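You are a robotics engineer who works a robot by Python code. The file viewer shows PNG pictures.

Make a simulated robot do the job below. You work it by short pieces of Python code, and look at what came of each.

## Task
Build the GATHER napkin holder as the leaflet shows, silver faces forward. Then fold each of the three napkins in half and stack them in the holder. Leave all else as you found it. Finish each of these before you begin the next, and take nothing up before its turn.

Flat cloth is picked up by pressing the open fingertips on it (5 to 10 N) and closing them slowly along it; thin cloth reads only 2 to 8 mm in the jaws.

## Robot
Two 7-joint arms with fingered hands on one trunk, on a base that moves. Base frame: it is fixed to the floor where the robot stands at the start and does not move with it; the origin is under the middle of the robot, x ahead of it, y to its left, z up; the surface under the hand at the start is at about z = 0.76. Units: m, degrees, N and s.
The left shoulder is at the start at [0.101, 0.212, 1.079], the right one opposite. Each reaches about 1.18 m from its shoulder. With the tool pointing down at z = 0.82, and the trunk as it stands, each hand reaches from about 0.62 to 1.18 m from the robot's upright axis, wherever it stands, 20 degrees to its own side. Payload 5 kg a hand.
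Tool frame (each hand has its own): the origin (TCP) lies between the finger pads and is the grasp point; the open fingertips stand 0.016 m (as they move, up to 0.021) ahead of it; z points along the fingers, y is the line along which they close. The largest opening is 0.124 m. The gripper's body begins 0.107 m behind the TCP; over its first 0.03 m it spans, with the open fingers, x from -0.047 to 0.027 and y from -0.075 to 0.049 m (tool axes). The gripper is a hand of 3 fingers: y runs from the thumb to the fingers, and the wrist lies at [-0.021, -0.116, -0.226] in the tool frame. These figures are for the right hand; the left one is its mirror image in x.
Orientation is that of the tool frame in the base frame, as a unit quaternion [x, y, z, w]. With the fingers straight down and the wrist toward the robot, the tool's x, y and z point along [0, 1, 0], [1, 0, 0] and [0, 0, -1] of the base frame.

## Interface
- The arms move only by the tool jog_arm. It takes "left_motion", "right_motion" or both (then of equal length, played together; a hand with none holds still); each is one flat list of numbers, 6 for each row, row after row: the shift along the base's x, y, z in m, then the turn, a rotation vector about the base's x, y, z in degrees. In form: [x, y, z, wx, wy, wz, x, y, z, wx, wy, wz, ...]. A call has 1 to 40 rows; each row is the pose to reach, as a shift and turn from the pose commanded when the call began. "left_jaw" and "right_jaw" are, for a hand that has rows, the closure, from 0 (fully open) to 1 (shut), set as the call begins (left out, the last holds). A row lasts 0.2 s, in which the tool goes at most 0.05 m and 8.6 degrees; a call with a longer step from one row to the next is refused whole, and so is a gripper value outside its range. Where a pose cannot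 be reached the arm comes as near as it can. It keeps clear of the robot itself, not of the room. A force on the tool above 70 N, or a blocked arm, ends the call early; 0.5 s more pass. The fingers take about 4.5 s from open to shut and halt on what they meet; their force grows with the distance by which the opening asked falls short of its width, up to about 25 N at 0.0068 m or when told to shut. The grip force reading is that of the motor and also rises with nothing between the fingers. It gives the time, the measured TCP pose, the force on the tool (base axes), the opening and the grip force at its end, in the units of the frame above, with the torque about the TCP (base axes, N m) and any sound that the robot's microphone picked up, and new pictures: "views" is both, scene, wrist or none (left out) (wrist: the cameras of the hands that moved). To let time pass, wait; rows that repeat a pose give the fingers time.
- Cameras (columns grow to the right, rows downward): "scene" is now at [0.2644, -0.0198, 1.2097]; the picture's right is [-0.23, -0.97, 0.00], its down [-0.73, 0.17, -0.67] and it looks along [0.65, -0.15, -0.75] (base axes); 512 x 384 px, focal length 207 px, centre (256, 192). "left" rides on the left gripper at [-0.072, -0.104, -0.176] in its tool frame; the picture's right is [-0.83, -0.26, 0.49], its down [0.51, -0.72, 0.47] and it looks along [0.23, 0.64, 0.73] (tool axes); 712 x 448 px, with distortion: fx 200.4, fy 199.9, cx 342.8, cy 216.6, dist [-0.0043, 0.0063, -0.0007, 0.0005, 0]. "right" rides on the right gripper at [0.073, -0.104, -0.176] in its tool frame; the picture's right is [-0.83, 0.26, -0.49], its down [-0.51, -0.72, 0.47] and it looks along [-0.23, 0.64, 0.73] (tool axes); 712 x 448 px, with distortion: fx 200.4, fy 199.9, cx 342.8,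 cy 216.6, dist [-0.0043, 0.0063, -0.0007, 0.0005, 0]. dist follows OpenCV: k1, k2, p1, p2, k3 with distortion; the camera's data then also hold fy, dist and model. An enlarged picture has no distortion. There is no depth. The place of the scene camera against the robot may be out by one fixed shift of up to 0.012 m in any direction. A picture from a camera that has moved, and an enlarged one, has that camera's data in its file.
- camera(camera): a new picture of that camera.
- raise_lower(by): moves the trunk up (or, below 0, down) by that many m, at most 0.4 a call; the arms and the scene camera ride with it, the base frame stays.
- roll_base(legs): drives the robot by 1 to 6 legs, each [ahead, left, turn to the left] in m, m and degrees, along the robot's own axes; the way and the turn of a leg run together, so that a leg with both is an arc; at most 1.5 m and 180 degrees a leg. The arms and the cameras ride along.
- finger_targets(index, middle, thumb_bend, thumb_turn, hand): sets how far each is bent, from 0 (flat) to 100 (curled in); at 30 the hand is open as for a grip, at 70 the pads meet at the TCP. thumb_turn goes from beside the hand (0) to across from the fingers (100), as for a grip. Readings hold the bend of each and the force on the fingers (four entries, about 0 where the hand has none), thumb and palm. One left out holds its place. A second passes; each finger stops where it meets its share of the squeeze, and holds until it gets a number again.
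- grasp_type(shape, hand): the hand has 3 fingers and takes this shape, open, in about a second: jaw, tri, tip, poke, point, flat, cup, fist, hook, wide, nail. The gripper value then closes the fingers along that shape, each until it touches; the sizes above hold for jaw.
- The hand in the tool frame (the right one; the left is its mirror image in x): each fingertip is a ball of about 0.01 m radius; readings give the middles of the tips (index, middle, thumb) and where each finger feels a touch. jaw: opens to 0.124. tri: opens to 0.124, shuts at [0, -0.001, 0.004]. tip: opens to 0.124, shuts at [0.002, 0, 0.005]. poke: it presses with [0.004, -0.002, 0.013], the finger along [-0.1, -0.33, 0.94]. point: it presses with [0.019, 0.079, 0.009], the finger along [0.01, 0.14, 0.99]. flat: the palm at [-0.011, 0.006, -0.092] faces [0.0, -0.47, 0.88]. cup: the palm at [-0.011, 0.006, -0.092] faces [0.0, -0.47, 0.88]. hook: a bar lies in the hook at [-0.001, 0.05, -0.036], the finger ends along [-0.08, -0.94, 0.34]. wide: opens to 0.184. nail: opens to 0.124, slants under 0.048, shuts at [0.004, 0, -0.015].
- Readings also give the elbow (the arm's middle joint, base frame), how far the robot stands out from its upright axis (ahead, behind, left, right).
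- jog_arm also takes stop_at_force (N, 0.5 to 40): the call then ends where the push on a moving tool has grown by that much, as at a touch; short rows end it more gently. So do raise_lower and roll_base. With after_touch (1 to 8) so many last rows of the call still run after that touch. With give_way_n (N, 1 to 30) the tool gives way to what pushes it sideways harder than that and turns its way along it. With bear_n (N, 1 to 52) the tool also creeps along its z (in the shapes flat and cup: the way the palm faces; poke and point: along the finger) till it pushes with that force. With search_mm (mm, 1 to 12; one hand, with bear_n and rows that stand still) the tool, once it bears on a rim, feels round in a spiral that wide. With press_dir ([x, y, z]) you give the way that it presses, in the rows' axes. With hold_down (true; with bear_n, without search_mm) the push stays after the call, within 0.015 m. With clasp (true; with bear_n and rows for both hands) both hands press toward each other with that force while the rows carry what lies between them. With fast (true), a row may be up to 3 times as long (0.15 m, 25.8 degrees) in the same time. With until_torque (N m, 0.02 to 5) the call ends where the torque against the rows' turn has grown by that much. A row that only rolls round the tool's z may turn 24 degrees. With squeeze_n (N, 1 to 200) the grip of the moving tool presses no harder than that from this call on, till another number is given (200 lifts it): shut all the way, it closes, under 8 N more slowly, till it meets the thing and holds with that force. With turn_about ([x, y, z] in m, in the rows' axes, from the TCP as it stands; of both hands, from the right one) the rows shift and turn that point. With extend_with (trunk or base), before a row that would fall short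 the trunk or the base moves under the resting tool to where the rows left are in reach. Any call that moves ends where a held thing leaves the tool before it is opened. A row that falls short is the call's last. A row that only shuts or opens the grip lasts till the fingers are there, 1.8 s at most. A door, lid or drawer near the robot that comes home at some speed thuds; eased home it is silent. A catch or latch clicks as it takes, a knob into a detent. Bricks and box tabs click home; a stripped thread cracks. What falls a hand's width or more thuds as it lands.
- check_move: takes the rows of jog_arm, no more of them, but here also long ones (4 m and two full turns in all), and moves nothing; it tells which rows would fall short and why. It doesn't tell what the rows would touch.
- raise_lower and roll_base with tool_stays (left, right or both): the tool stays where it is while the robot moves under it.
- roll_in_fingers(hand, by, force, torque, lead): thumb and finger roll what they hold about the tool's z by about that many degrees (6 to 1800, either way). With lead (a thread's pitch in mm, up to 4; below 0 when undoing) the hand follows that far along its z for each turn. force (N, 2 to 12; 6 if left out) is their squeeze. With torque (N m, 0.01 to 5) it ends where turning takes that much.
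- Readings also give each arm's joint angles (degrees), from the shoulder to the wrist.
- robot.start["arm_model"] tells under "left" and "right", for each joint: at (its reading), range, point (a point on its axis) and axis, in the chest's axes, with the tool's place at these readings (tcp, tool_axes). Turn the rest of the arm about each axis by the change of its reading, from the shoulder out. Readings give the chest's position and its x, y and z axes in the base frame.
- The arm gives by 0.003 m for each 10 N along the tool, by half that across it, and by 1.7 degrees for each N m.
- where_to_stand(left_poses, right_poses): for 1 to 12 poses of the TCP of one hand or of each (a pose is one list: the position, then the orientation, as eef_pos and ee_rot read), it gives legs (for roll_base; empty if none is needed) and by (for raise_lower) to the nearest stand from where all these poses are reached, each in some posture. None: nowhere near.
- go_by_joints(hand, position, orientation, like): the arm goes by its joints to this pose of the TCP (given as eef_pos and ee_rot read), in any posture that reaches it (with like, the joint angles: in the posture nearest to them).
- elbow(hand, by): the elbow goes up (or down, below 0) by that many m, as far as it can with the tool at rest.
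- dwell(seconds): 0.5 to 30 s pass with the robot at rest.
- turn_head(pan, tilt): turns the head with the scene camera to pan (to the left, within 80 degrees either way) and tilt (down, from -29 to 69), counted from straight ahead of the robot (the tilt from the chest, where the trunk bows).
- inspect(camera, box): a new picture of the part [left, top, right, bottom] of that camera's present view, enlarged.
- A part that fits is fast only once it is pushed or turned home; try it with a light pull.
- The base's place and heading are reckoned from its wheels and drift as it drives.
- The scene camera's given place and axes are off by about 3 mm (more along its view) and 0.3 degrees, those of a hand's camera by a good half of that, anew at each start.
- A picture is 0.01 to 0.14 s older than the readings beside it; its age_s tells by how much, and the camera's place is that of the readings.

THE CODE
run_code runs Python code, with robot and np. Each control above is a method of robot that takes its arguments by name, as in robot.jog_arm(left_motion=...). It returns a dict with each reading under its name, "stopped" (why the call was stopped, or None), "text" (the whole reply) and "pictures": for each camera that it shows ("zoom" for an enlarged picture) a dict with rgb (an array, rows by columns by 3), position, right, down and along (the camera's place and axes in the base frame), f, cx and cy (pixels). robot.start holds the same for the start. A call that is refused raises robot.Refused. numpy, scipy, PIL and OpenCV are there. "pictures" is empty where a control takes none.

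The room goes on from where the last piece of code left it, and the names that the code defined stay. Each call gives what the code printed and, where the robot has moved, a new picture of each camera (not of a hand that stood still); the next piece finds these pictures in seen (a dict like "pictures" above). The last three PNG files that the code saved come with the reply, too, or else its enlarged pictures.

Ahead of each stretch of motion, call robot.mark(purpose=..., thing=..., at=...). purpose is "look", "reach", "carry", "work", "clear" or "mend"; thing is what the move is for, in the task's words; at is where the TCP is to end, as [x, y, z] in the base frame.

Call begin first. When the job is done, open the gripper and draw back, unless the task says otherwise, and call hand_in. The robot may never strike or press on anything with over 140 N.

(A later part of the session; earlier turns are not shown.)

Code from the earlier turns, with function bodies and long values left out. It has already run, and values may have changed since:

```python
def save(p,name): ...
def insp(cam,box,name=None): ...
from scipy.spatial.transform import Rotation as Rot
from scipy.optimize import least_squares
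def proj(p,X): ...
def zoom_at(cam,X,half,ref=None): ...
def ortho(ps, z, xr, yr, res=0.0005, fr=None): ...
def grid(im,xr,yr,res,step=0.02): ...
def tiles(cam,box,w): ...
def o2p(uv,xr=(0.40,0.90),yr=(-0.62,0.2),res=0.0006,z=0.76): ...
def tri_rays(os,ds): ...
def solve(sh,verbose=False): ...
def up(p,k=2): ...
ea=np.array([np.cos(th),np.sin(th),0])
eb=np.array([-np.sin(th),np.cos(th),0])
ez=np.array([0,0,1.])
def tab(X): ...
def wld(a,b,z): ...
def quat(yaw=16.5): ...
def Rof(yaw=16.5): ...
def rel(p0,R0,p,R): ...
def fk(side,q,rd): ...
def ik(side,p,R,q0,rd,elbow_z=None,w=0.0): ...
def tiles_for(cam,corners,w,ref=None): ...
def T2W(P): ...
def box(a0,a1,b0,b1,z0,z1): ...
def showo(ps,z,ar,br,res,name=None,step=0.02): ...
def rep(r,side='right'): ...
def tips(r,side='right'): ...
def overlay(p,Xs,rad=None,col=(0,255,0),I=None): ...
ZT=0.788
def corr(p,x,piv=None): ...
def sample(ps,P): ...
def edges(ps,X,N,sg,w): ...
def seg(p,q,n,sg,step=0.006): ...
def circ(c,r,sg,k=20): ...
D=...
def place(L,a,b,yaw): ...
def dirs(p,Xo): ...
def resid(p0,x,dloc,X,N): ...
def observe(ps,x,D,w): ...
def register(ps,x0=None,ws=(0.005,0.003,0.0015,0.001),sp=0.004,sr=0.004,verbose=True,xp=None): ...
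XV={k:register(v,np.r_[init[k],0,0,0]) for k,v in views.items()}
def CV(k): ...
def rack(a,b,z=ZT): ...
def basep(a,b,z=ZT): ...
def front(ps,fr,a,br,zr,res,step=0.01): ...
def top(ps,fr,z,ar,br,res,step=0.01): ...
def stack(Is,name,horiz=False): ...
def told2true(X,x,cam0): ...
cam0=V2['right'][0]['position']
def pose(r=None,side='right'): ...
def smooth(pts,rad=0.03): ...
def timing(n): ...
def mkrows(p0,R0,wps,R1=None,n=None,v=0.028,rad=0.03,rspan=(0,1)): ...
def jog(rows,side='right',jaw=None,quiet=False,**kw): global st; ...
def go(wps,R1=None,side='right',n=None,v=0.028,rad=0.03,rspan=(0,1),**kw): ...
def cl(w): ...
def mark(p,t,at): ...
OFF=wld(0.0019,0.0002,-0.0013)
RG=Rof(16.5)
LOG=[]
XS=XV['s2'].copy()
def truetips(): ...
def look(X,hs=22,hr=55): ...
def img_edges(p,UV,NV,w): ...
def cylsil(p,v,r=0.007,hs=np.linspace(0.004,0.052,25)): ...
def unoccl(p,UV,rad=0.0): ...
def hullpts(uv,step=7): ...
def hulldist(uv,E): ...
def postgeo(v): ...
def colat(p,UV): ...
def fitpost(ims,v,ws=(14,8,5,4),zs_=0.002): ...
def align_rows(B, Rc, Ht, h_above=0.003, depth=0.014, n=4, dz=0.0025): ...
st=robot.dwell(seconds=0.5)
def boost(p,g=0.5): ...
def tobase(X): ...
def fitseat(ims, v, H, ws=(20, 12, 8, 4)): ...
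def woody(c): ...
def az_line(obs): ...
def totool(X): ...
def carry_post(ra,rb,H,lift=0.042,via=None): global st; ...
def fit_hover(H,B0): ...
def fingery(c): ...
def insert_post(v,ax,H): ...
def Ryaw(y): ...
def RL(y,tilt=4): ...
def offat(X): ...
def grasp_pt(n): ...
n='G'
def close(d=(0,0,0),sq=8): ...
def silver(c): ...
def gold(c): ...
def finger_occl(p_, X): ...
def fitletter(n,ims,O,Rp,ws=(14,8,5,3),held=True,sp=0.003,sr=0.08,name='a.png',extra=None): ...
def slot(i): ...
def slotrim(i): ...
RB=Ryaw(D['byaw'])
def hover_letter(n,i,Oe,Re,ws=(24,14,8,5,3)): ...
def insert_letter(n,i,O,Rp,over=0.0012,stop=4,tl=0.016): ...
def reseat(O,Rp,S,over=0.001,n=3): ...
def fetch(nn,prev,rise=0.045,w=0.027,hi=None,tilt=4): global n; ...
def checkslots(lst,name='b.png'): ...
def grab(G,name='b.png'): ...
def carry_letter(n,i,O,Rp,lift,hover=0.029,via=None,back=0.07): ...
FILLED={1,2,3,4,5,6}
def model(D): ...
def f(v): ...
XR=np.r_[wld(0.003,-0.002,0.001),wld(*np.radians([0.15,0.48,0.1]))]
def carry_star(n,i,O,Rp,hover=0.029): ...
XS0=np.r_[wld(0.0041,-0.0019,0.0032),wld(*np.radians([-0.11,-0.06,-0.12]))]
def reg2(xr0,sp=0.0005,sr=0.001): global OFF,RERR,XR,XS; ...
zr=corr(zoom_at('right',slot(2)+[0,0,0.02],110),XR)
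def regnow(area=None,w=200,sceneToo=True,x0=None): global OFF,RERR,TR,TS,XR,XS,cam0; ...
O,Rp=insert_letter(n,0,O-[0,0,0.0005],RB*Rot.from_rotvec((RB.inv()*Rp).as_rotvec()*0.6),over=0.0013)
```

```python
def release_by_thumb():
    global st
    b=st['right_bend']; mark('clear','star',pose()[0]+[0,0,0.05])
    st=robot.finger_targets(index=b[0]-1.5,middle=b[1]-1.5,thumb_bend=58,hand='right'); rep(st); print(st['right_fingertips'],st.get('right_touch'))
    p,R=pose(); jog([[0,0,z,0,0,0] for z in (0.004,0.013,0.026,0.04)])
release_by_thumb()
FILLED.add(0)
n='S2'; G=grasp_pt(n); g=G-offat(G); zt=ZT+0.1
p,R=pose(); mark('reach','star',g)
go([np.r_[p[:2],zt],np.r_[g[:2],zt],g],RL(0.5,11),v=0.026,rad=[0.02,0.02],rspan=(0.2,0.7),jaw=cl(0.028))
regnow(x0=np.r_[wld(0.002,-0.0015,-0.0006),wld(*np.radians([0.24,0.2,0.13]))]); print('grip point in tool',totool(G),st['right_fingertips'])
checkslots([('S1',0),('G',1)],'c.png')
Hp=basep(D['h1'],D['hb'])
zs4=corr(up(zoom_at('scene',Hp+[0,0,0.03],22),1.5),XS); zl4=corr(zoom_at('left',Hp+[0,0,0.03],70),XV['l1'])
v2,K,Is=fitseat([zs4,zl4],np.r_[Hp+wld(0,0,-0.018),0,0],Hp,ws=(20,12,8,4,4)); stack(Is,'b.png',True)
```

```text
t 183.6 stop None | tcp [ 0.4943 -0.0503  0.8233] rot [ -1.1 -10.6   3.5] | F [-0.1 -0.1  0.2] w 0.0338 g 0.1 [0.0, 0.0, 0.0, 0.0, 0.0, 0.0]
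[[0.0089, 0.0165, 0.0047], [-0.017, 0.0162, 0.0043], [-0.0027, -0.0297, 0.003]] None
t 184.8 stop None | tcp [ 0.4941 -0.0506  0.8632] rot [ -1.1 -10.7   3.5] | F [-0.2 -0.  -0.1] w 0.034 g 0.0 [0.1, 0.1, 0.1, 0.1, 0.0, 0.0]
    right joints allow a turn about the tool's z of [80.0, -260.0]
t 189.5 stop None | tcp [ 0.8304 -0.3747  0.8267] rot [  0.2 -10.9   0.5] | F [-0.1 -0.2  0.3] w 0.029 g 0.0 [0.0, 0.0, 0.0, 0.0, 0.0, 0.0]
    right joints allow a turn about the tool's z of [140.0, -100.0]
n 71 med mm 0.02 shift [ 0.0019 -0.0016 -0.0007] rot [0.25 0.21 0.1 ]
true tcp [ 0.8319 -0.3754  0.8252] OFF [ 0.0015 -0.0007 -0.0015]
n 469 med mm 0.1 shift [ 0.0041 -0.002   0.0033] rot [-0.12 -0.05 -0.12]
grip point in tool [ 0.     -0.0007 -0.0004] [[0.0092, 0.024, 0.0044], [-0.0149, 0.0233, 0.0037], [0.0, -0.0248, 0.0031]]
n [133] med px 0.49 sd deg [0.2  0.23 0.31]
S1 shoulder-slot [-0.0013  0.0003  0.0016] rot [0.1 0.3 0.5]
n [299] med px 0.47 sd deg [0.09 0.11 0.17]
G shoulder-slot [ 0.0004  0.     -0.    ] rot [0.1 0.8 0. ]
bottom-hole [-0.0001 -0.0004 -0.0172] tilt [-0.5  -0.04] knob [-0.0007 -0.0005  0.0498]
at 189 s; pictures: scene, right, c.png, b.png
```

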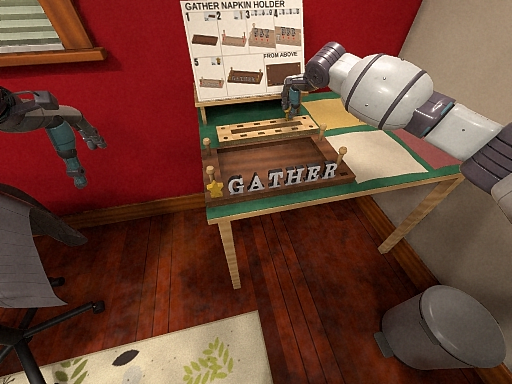

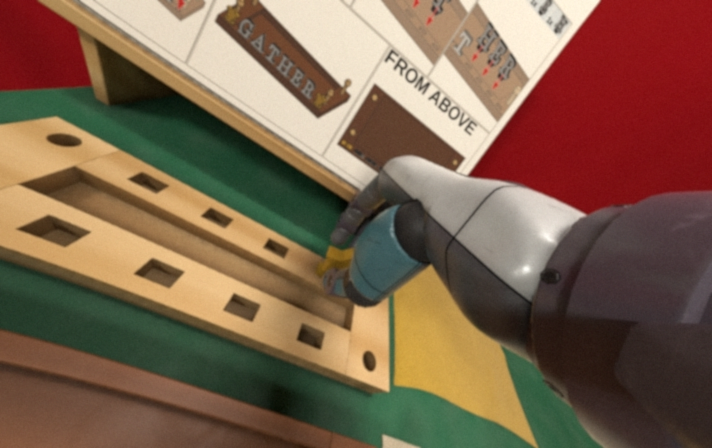

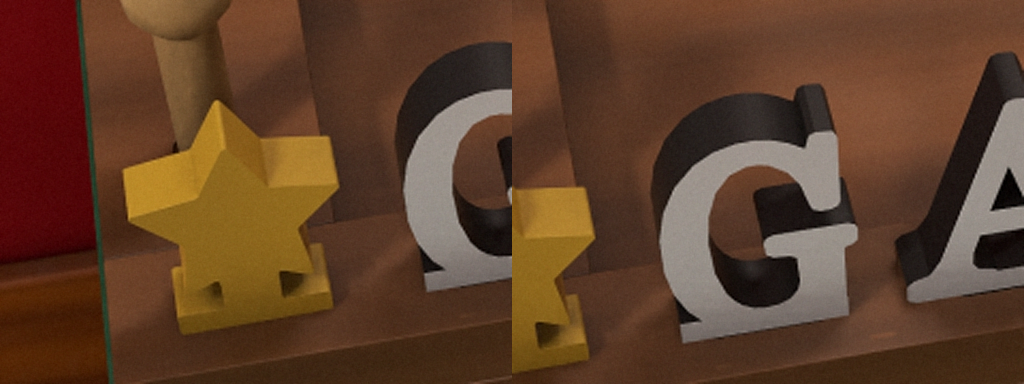

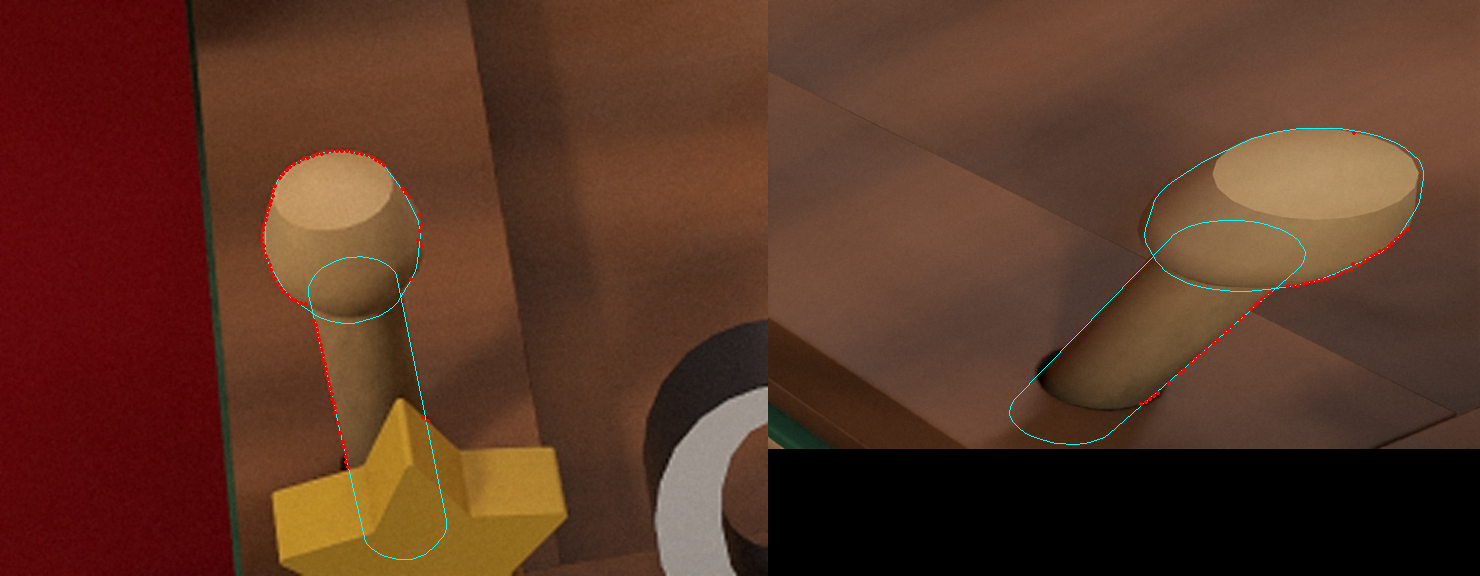

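```python
assert np.linalg.norm(totool(G))<0.003 and np.linalg.norm(st['right_force'])<1.2
O,Rp=grab(G+[0,0,0.001])
XRn=np.r_[wld(0.003,-0.0017,0.001),wld(*np.radians([0.18,0.45,0.08]))]
_reg=regnow
def regnow(**k): 
    k.setdefault('x0',XRn); _reg(**k)
O,Rp=carry_star(n,7,O,Rp)
```

```text
t 190.9 stop None | tcp [ 0.8291 -0.3748  0.8279] rot [  0.2 -10.9   0.5] | F [-0.5 -0.2  0.1] w 0.0125 g 7.7 [3.3, 1.9, 0.0, 0.0, 5.5, 0.0]
    right joints allow a turn about the tool's z of [140.0, -100.0]
[[0.0088, 0.0153, 0.0056], [-0.0157, 0.0145, 0.005], [-0.0005, -0.0152, 0.0029]] [[0.0089, 0.0079, 0.0025], [-0.0143, 0.007, 0.0028], [-0.0003, -0.006, 0.005]]
n 74 med mm 0.02 shift [ 0.0017 -0.0018 -0.0004] rot [0.25 0.19 0.09]
true tcp [ 0.8304 -0.3758  0.8267] OFF [ 0.0013 -0.0009 -0.0012]
n [81, 46] med px 0.57 sd deg [0.14 0.11 0.38]
shift [0.0005 0.0008 0.0005] rot [ 1.5  0.1 -1.3]
every row is in reach
right fingertips at the last pose, as now bent (base frame): [[0.603, -0.259, 0.853], [0.61, -0.282, 0.854], [0.576, -0.277, 0.85]]
t 195.1 stop None | tcp [ 0.4892 -0.4288  0.8551] rot [ -1.4 -10.8   1. ] | F [-0.1  0.1  0. ] w 0.0107 g 7.9 [4.2, 2.3, 0.0, 0.0, 6.4, 0.1]
    right joints allow a turn about the tool's z of [110.0, -220.0]
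n 328 med mm 0.15 shift [ 0.0031 -0.0024  0.0011] rot [0.29 0.49 0.06]
true tcp [ 0.491  -0.4302  0.8547] OFF [ 0.0018 -0.0015 -0.0004]
n 467 med mm 0.09 shift [ 0.0042 -0.0019  0.0032] rot [-0.11 -0.05 -0.12]
n [86, 45] med px 0.43 sd deg [0.15 0.11 0.24]
shoulder-slot [-0.0016 -0.0018  0.028 ] tenon end-slot [-0.0018 -0.0021  0.011 ] rot [-1.   0.4 -1.4] [[0.0079, 0.0072, 0.0041], [-0.0151, 0.0062, 0.0037], [-0.0003, -0.0068, 0.005]]
at 195 s; pictures: scene, right, b.png, a.png
```

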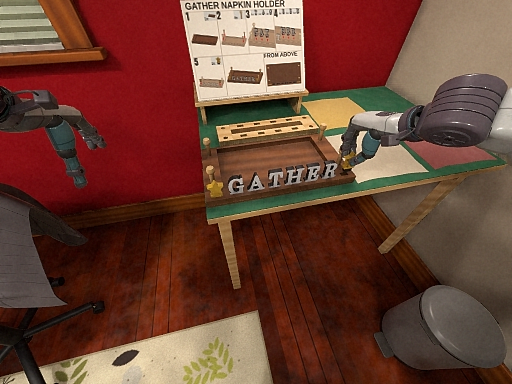

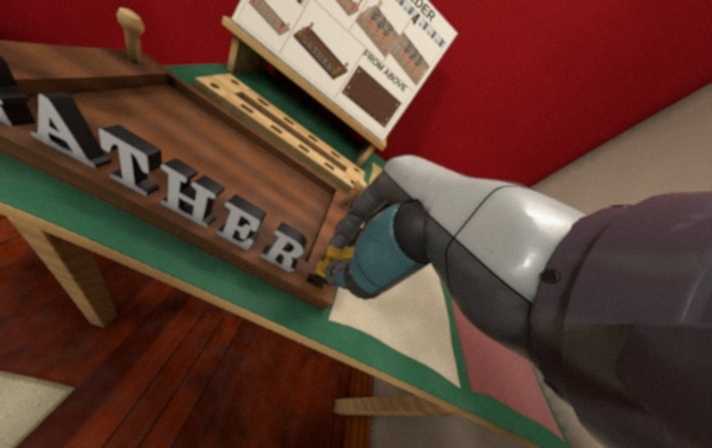

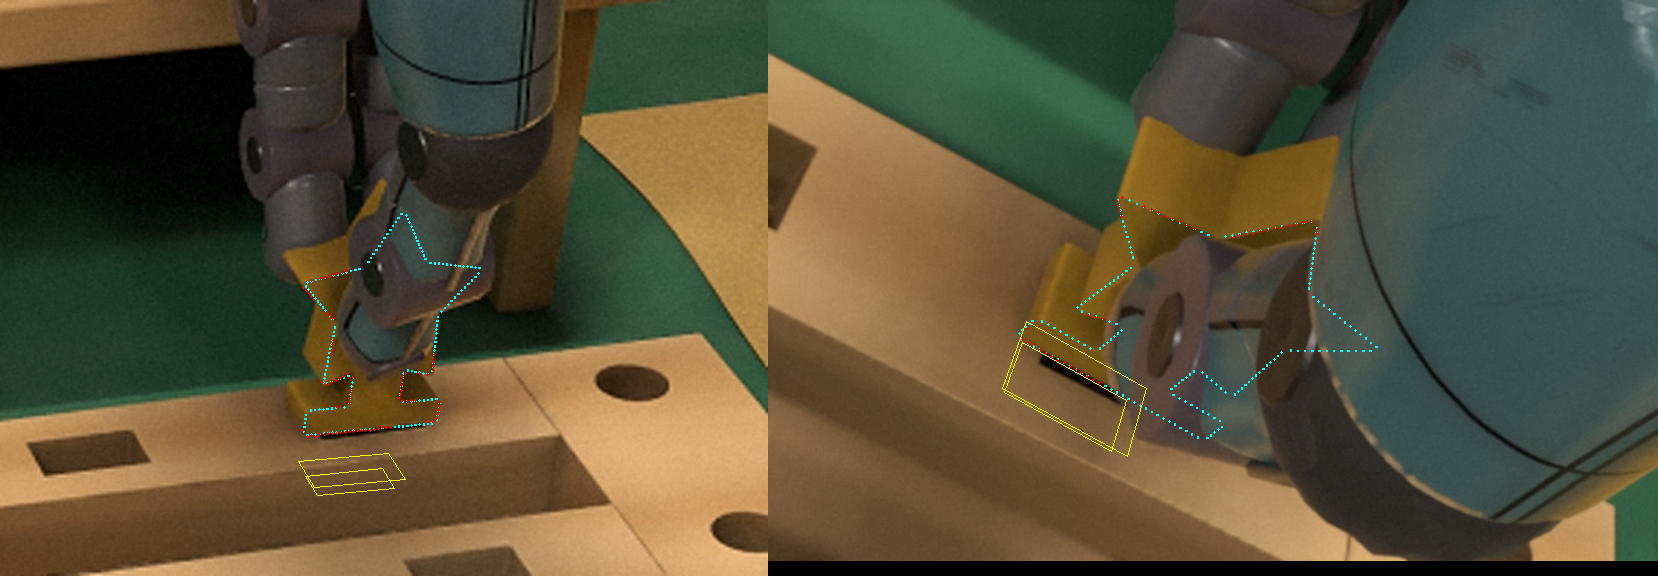

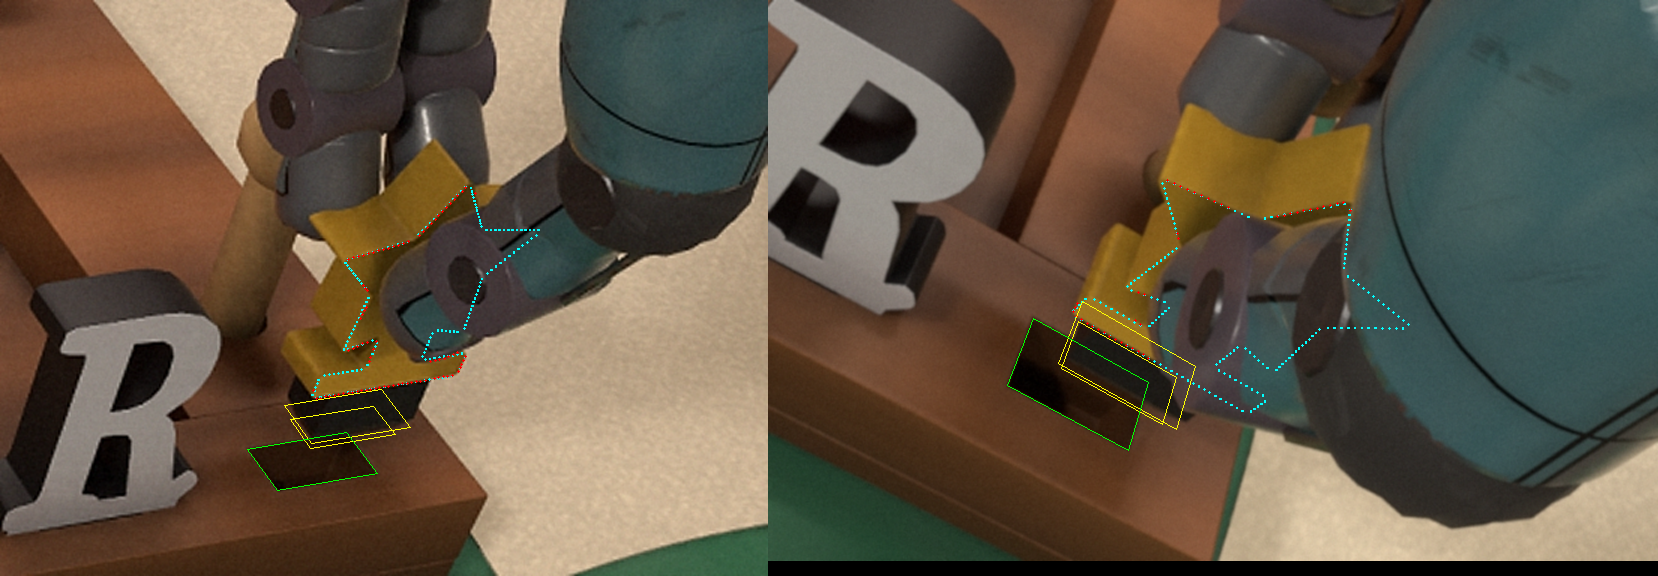

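```python
O,Rp=insert_letter(n,7,O,Rp,over=0.0013)
```

```text
t 197.5 stop None | tcp [ 0.4898 -0.4278  0.8274] rot [ -0.1 -11.2   2.2] | F [-0.1 -0.3  1.8] w 0.0103 g 7.7 [4.2, 2.7, 0.0, 0.0, 6.4, 0.0]
    right joints allow a turn about the tool's z of [110.0, -220.0]
left to go 0.0003
n 285 med mm 0.2 shift [ 0.0025 -0.0011  0.0018] rot [ 0.11  0.45 -0.03]
true tcp [ 0.491  -0.4287  0.828 ] OFF [ 0.0012 -0.0009  0.0006]
n 435 med mm 0.09 shift [ 0.0041 -0.002   0.0032] rot [-0.11 -0.05 -0.11]
n [62, 22] med px 0.39 sd deg [0.25 0.12 0.32]
shoulder-slot [-0.0003  0.      0.0003] tenon end-slot [ 0.0001  0.     -0.0167] rot [ 0.  -1.3 -0.1] [[0.0073, 0.0064, 0.0044], [-0.0147, 0.0052, 0.0032], [0.0002, -0.0076, 0.0047]]
at 198 s; pictures: scene, right, a.png
```

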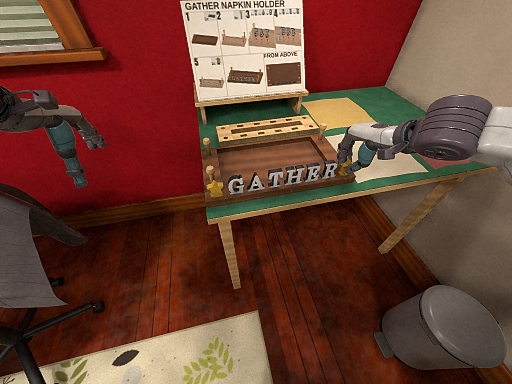

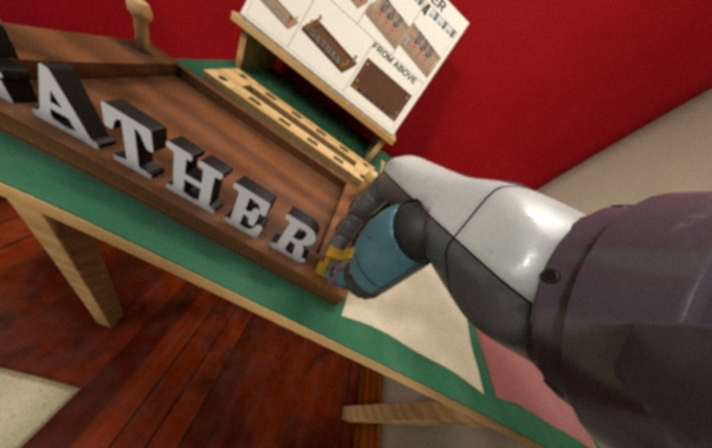

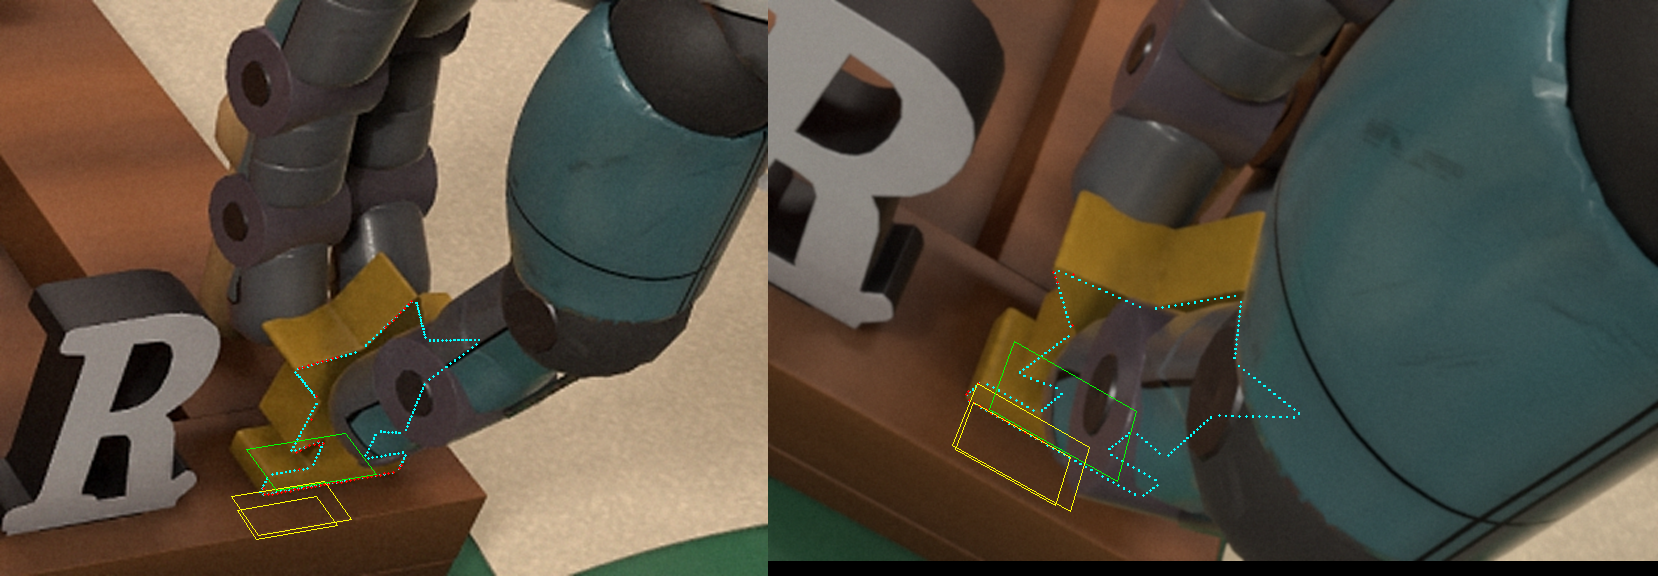

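```python
b=st['right_bend']; mark('clear','star',pose()[0]+[0,0,0.1])
st=robot.finger_targets(index=b[0]-1.5,middle=b[1]-1.5,thumb_bend=58,hand='right'); rep(st)
jog([[0,0,z,0,0,0] for z in (0.004,0.013,0.028,0.05,0.075,0.093,0.10)])
FILLED.add(7); regnow()
Is=[]
for n_,i in (('S1',0),('G',1),('A',2),('T',3),('H',4),('E',5),('R',6),('S2',7)):
    ims=[corr(up(zoom_at('scene',slot(i)+[0,0,0.025],20),1),XS),corr(zoom_at('right',slot(i)+[0,0,0.025],60),XR)]
    O_,R_=fitletter(n_,ims,slot(i),RB,ws=(12,8,4,3),held=True,sp=0.002,sr=0.05,name=None)
    print(n_,'shoulder-slot',tab(O_-slot(i)),'rot',np.degrees((RB.inv()*R_).as_rotvec()).round(1))
for ha in ('h1','h2'):
    for sg in (1,-1):
        Hp=basep(D[ha],sg*D['hb'])
        ims=[corr(up(zoom_at('scene',Hp+[0,0,0.03],22),1.5),XS),corr(zoom_at('right',Hp+[0,0,0.03],50),XR)]
        v2,K,I_=fitseat(ims,np.r_[Hp+wld(0,0,-0.018),0,0],Hp,ws=(14,8,4,4)); Is.append(I_[0].resize((384,288)))
stack(Is,'b.png',True)
save(up(insp('scene',[195,110,365,210]),2),'a.png')
NS=[corr(t_,XS) for t_ in tiles_for('scene',box(0.43,1.06,-1.03,-0.44,0.76,0.76),86)]
NR=[corr(t_,XR) for t_ in tiles_for('right',box(0.43,1.06,-1.03,-0.44,0.76,0.76),160)]
showo(NS,0.761,(0.42,1.08),(-1.04,-0.42),0.0006,'c.png',0.05)
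```

```text
t 198.8 stop None | tcp [ 0.4887 -0.4278  0.8268] rot [ -0.1 -11.2   2. ] | F [-4.6 -0.3  0.4] w 0.0323 g 2.2 [0.1, 4.2, 0.0, 0.1, 0.0, 0.0]
t 200.5 stop None | tcp [ 0.4904 -0.4274  0.9265] rot [ -0.1 -11.1   2.1] | F [-0.2 -0.1  0. ] w 0.034 g 0.1 [0.0, 0.0, 0.1, 0.0, 0.0, 0.0]
    right joints allow a turn about the tool's z of [110.0, -220.0]
n 385 med mm 0.2 shift [ 0.0035 -0.0025  0.0013] rot [0.28 0.47 0.06]
true tcp [ 0.4927 -0.429   0.9263] OFF [ 0.0023 -0.0016 -0.0002]
n 439 med mm 0.09 shift [ 0.0041 -0.002   0.0032] rot [-0.11 -0.05 -0.12]
n [134, 0] med px 0.51 sd deg [0.2  0.26 0.31]
S1 shoulder-slot [-0.0024  0.0003  0.0029] rot [0.3 0.1 0.6]
n [295, 293] med px 0.52 sd deg [0.08 0.05 0.05]
G shoulder-slot [0.0002 0.     0.0007] rot [-0.1  0.3  0.1]
n [250, 246] med px 0.51 sd deg [0.09 0.06 0.07]
A shoulder-slot [ 0.0003 -0.0001  0.0005] rot [-0.1  0.4  0.2]
n [267, 274] med px 0.49 sd deg [0.07 0.05 0.08]
T shoulder-slot [-0.0004  0.0001  0.0008] rot [0.1 0.6 0.1]
n [353, 356] med px 0.5 sd deg [0.07 0.05 0.07]
H shoulder-slot [-0.0001  0.      0.0007] rot [-0.1  0.8 -0.1]
n [319, 320] med px 0.5 sd deg [0.08 0.05 0.11]
E shoulder-slot [-0.0006  0.0002  0.0006] rot [ 0.2  0.8 -0. ]
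n [298, 298] med px 0.5 sd deg [0.07 0.05 0.09]
R shoulder-slot [ 0.0002 -0.0001  0.0007] rot [0.3 0.5 0.3]
n [104, 85] med px 0.45 sd deg [0.17 0.15 0.19]
S2 shoulder-slot [-0.0008  0.0003  0.0003] rot [ 0.3 -0.  -0.3]
bottom-hole [-0.0003 -0.0005 -0.0175] tilt [0.14 0.  ] knob [-0.0002 -0.0004  0.0495]
bottom-hole [-0.0011 -0.0003 -0.017 ] tilt [5.25 3.51] knob [0.005  0.0038 0.0496]
bottom-hole [-0.0003  0.0005 -0.0175] tilt [-0.27 -0.16] knob [-0.0006  0.0003  0.0495]
bottom-hole [ 0.0003 -0.0002 -0.0171] tilt [-1.26  1.09] knob [-0.0012  0.001   0.0499]
at 201 s; pictures: scene, right, b.png, a.png, c.png
```

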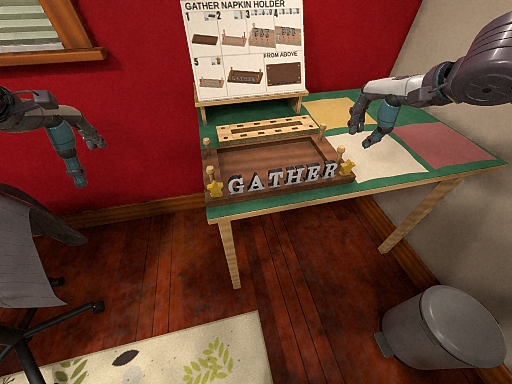

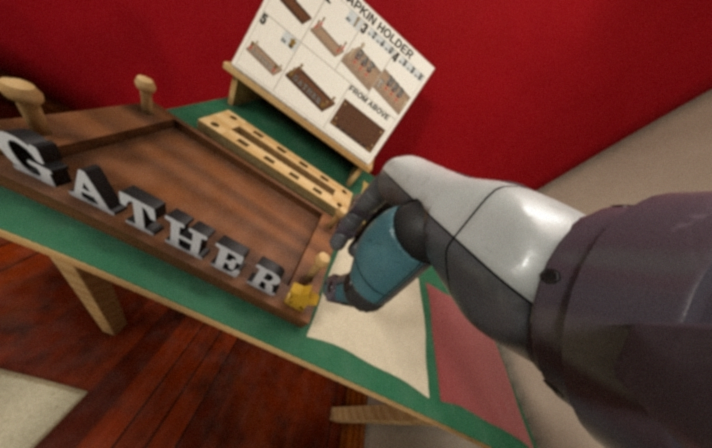

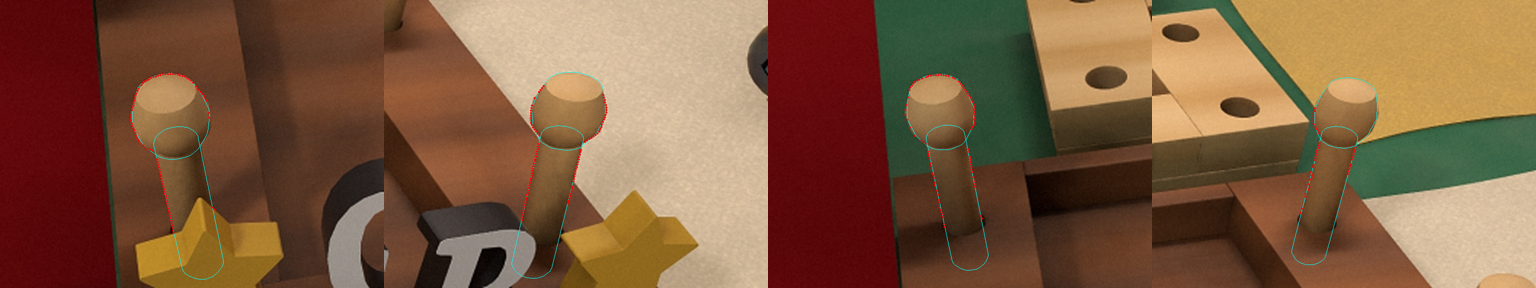

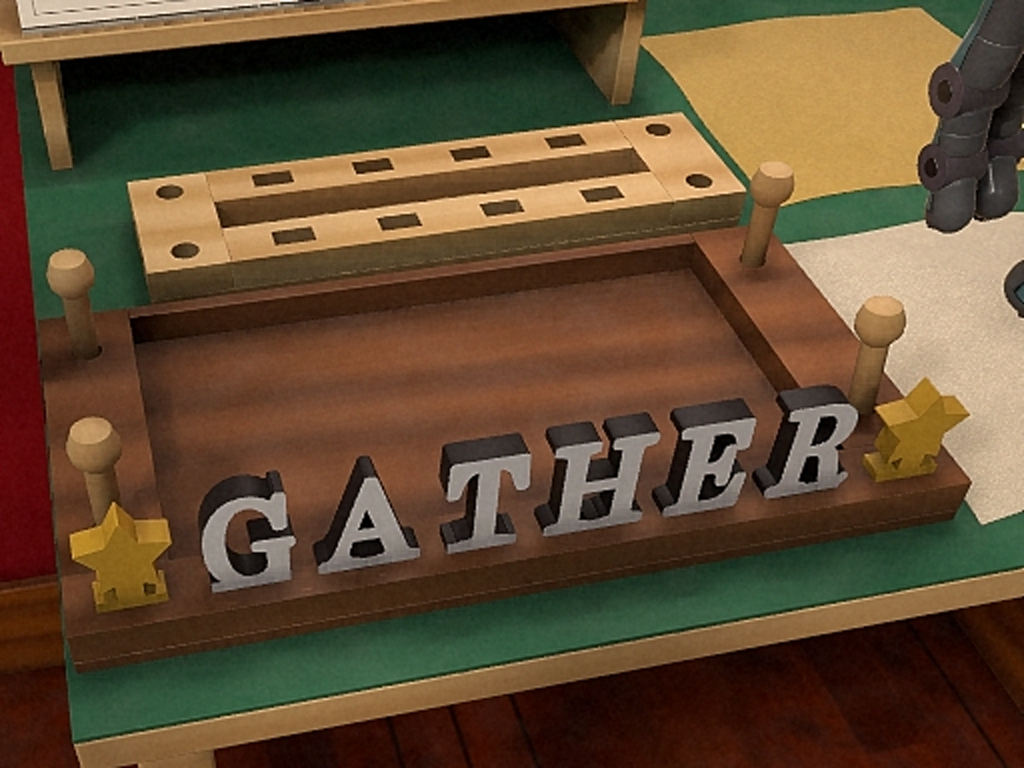

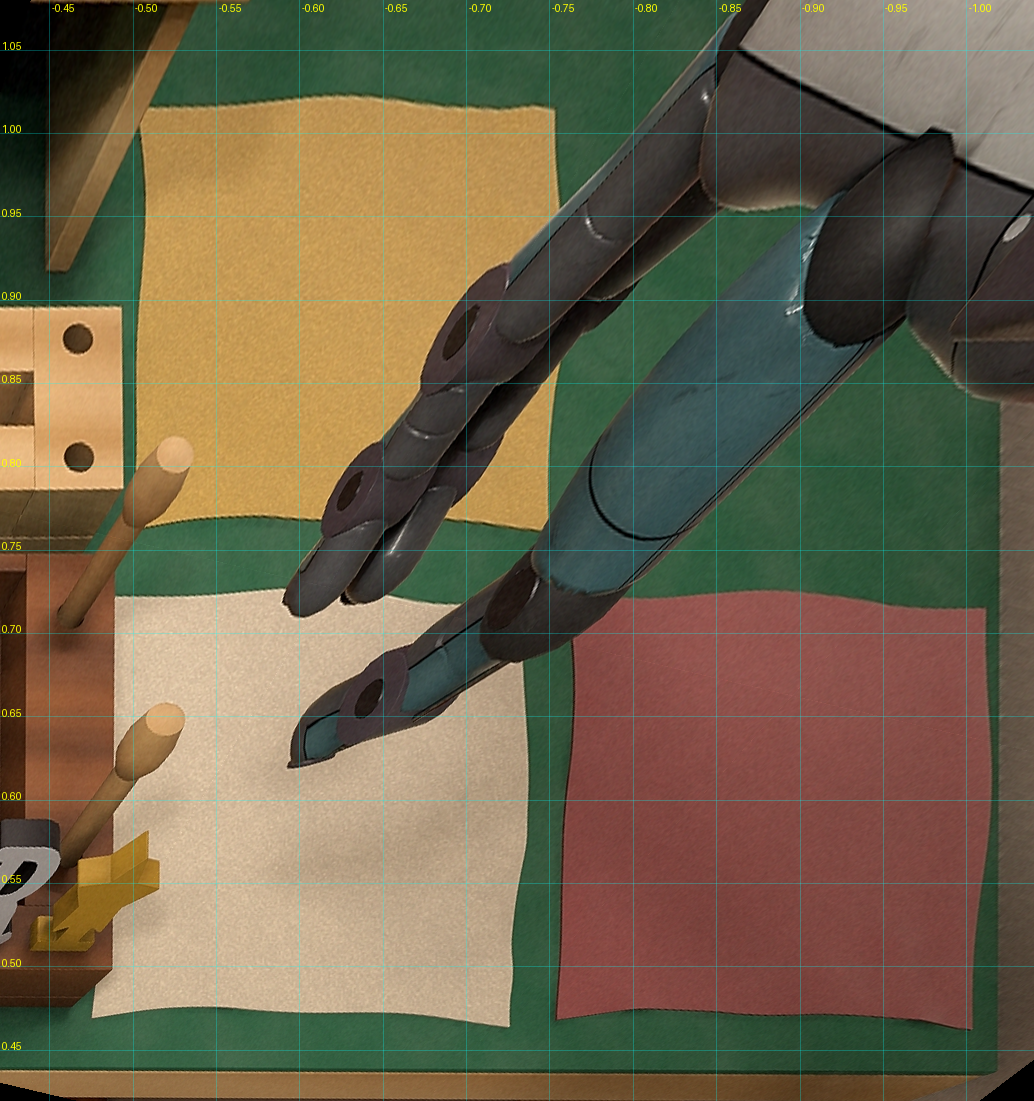

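```python
H=basep(D['h1'],-D['hb']); nest=wld(0.003,-0.003,0); lean=wld(0.0058,0.0044,0)
g=H+lean+[0,0,0.077]-nest-wld(0.002,-0.0012,-0.0006)
mark('mend','post',g-lean)
go([g+[0,0,0.02],g],RG,n=8,rad=0.015,jaw=1.0)
jog([np.r_[-lean*u,0,0,0] for u in (0,0,0,0.3,0.7,1,1)],bear_n=4,press_dir=[0,0,-1])
print(st['right_fingertips'],st.get('right_touch'))
regnow()
zs4,zr4=look(H+[0,0,0.03],hs=22,hr=45)
v2,K,Is=fitseat([zs4,zr4],np.r_[H+wld(0,0,-0.018),0,0],H,ws=(20,16,12,8,4,4)); stack(Is,'a.png',True)
```

```text
t 202.6 stop None | tcp [ 0.5407 -0.4294  0.866 ] rot [-0.1 -0.1  0.2] | F [-0.1 -0.1  0.4] w 0.0 g 2.8 [0.0, 0.1, 0.0, 0.0, 0.1, 0.0]
    right joints allow a turn about the tool's z of [130.0, -210.0]
t 204.2 stop None | tcp [ 0.5352 -0.4342  0.8645] rot [-0.1 -0.2  0.2] | F [ 0.2 -0.2  5.1] w 0.0 g 3.5 [6.0, 1.5, 0.0, 0.1, 0.1, 0.0]
    right joints allow a turn about the tool's z of [120.0, -210.0]
[[0.0093, 0.0056, 0.005], [-0.015, 0.004, 0.0037], [0.0006, -0.0085, 0.0032]] [[0.0035, 0.0045, 0.0119], [-0.0104, -0.0002, 0.014], None]
n 384 med mm 0.2 shift [ 0.0034 -0.0018  0.001 ] rot [0.21 0.47 0.1 ]
true tcp [ 0.5373 -0.4352  0.8644] OFF [ 0.0021 -0.001  -0.0001]
n 443 med mm 0.09 shift [ 0.0042 -0.002   0.0033] rot [-0.11 -0.05 -0.12]
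bottom-hole [-0.0005 -0.0006 -0.0168] tilt [-0.48  2.05] knob [-0.0011  0.0018  0.0502]
at 204 s; pictures: scene, right, a.png
```

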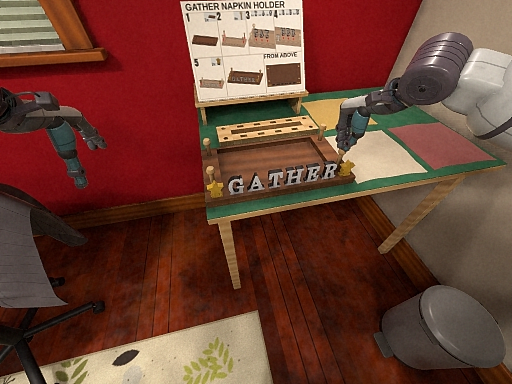

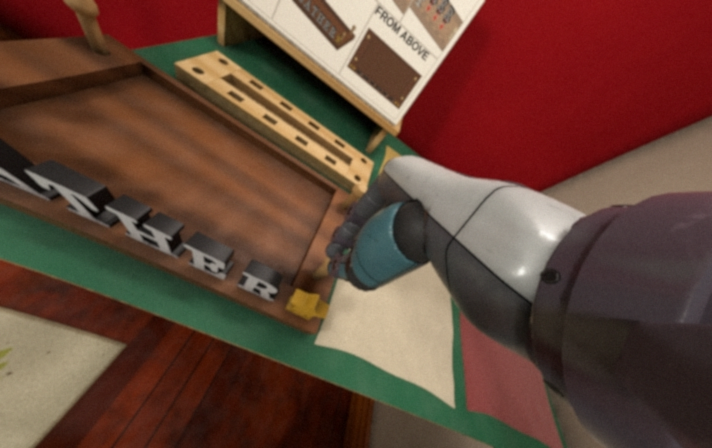

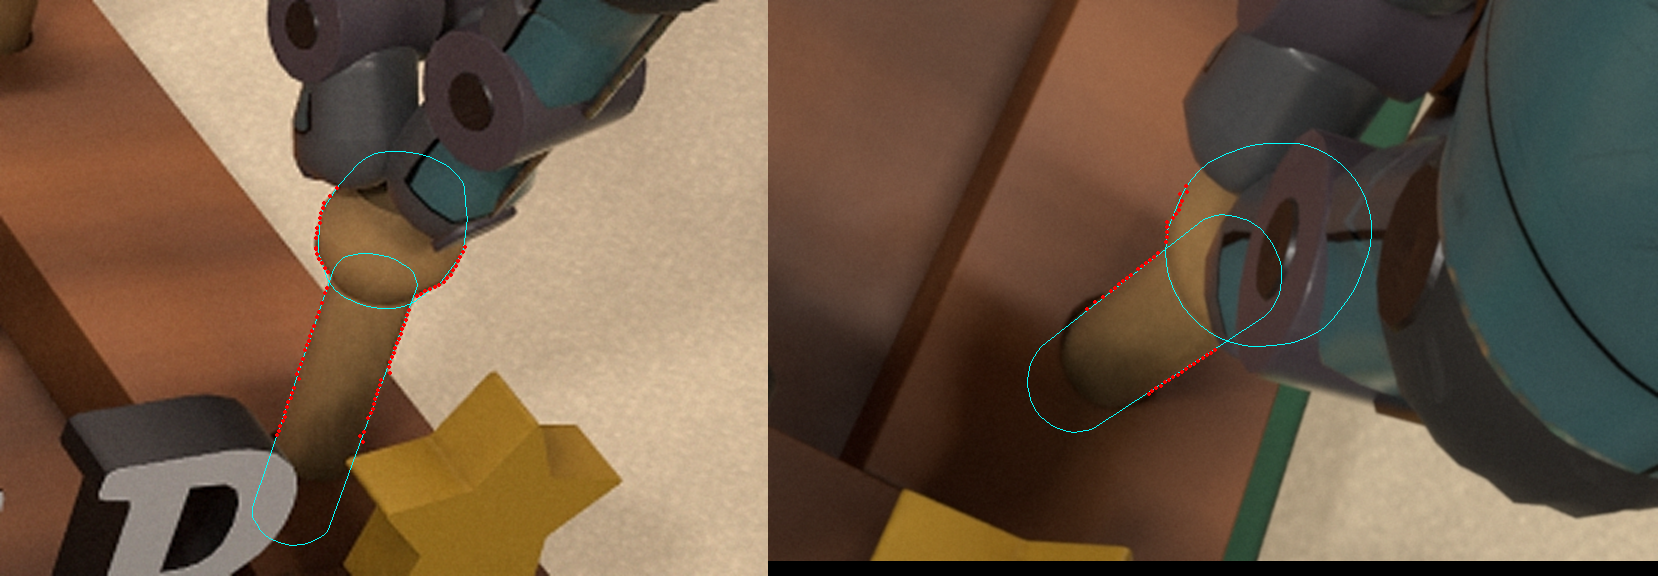

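```python
ZN=0.761
mark('clear','post',pose()[0]+[0,0,0.03])
jog([[0,0,z,0,0,0] for z in (0.003,0.008,0.018)],quiet=True)
p,R=pose(); t=wld(0.688,-0.607,0.83)
mark('reach','cream napkin',wld(0.688,-0.607,0.776))
go([p+[0,0,0.02],t+wld(-0.02,0.02,0.03),t],RL(0,2.5),rad=[0.02,0.03],jaw=cl(0.036),squeeze_n=200)
XRn=np.r_[wld(0.003,-0.002,0.0),wld(*np.radians([0.28,0.3,0.12]))]
regnow()
zs4=corr(up(zoom_at('scene',H+[0,0,0.03],22),1.5),XS); zr4=corr(zoom_at('right',H+[0,0,0.03],70),XR)
v2,K,Is=fitseat([zs4,zr4],np.r_[H+wld(0,0,-0.018),0,0],H,ws=(20,16,12,8,4,4)); stack(Is,'a.png',True)
def napview(ar,br,z=ZN,name='b.png',res=0.0005,cams=('scene','right')):
    Is=[]
    for c in cams:
        T=[corr(t_,{'scene':XS,'right':XR,'left':XV['l1']}[c]) for t_ in tiles_for(c,box(ar[0],ar[1],br[0],br[1],z,z),86 if c=='scene' else 200)]
        Is.append(showo(T,z,ar,br,res,None,0.05))
    stack(Is,name,True)
napview((0.43,0.80),(-0.80,-0.42))
```

```text
t 207.7 stop None | tcp [ 0.6876 -0.6071  0.8302] rot [ 0.1 -2.4 -0.2] | F [-0.1 -0.1  0.5] w 0.0362 g 0.1 [0.1, 0.0, 0.1, 0.1, 0.0, 0.1]
    right joints allow a turn about the tool's z of [180.0, -120.0]
n 192 med mm 0.05 shift [ 0.0033 -0.002  -0.0002] rot [0.31 0.38 0.14]
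true tcp [ 0.69   -0.6079  0.8288] OFF [ 0.0024 -0.0008 -0.0014]
n 445 med mm 0.1 shift [ 0.0043 -0.002   0.0032] rot [-0.11 -0.05 -0.12]
bottom-hole [ 0.0009 -0.0017 -0.0115] tilt [-6.53  5.35] knob [-0.0067  0.0045  0.0548]
at 208 s; pictures: scene, right, a.png, b.png
```

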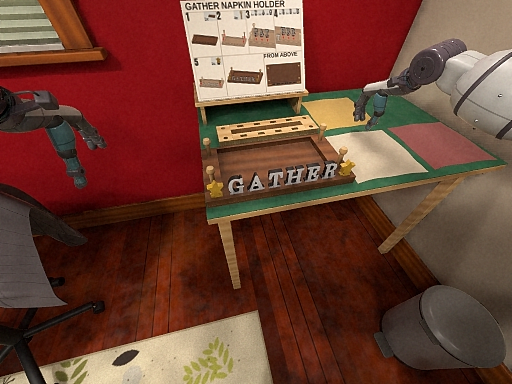

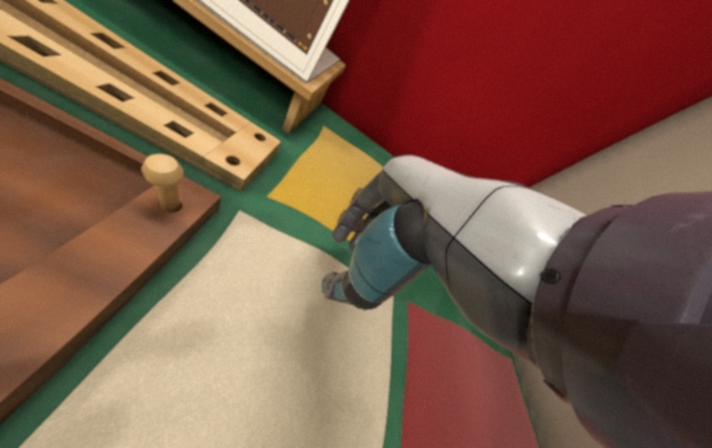

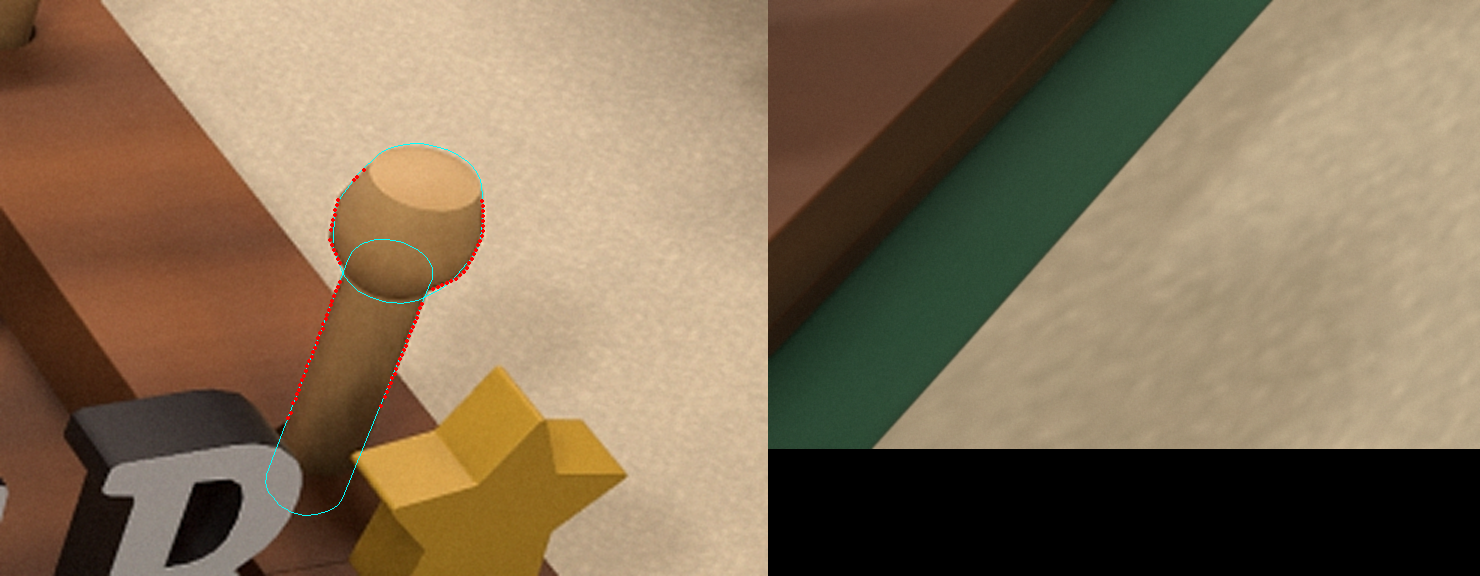

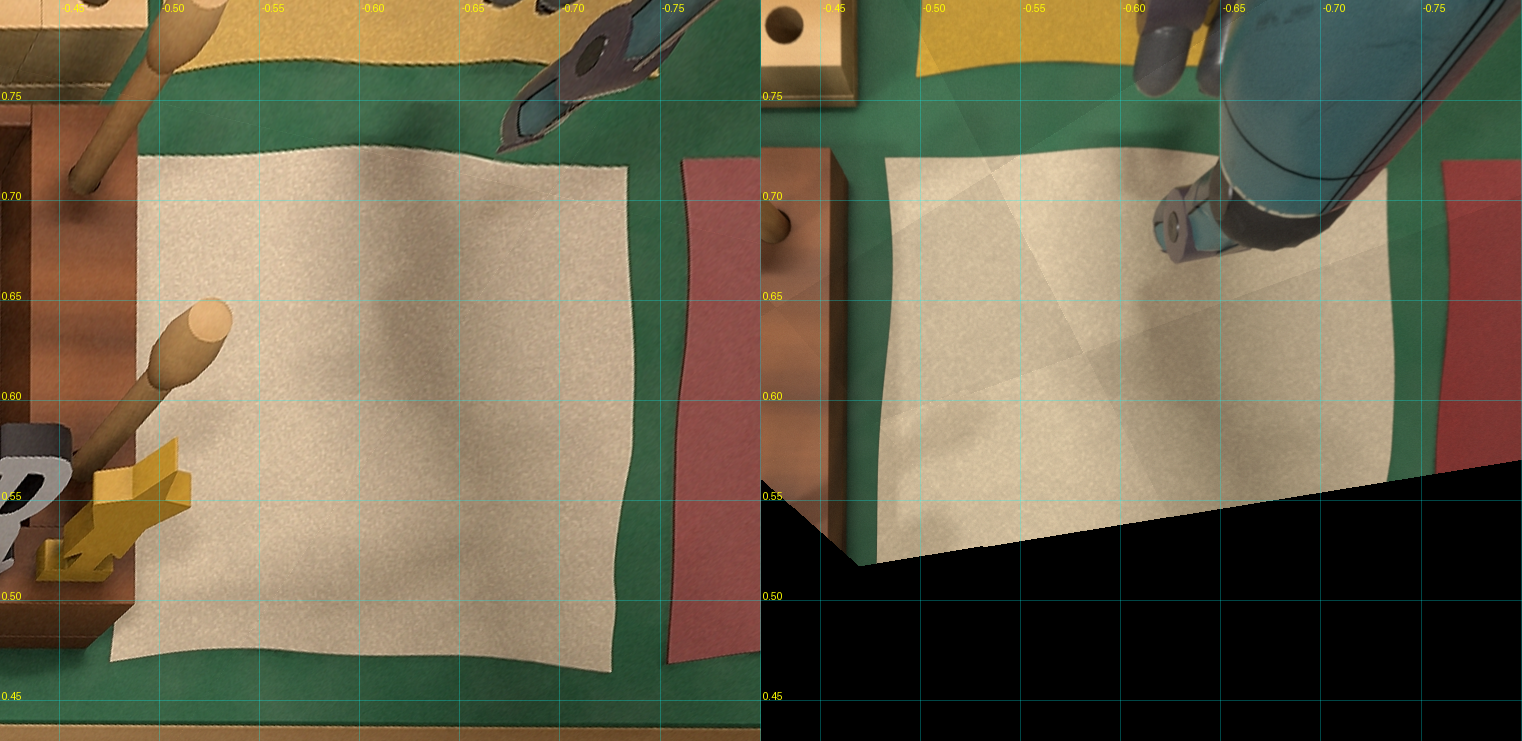

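```python
def postlean(Hp):
    z=corr(up(zoom_at('scene',Hp+[0,0,0.03],22),1.5),XS); v=np.r_[Hp+[0,0,-0.0175],0,0]
    for w in (20,12,6,4):
        G=[proj(z,g_) for g_ in postgeo(v)]; o=[]
        for i,g_ in enumerate(G):
            UV,NV=hullpts(g_,5); E,ok=img_edges(z,UV,NV,w); ci,co=colat(z,E-5*NV),colat(z,E+5*NV)
            ok&=(hulldist(G[1-i],UV)>4)&woody(ci)&~woody(co)&~fingery(co)
            if i==0: ok&=((UV-proj(z,Hp))@(proj(z,Hp+[0,0,0.01])-proj(z,Hp))>0)
            o.append(E[ok])
        def f(u):
            vv=np.r_[u[:2],ZT-0.0175,u[2:]]; m=vv[:3]+(ez+u[2]*ea+u[3]*eb)*0.0175-Hp
            return np.concatenate([hulldist(proj(z,g_),E) for g_,E in zip(postgeo(vv),o)]+[np.repeat(m[:2]/0.0006,6)])
        u=least_squares(f,np.r_[v[:2],v[3:]],loss='soft_l1',x_scale=[.001,.001,.02,.02]).x; v=np.r_[u[:2],ZT-0.0175,u[2:]]
    print('lean deg',np.degrees(v[3:]).round(1),'med px',np.median(abs(f(u))).round(2))
for ha in ('h1','h2'):
    for sg in (1,-1): postlean(basep(D[ha],sg*D['hb']))
save(up(zoom_at('scene',wld(0.6,-0.44,0.82),40),2),'a.png')
```

```text
lean deg [-0.3  0. ] med px 0.6
lean deg [-0.3  0. ] med px 0.52
lean deg [-1.  -0.1] med px 0.7
lean deg [-0.4  0.7] med px 0.42
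at 208 s; pictures: a.png
```

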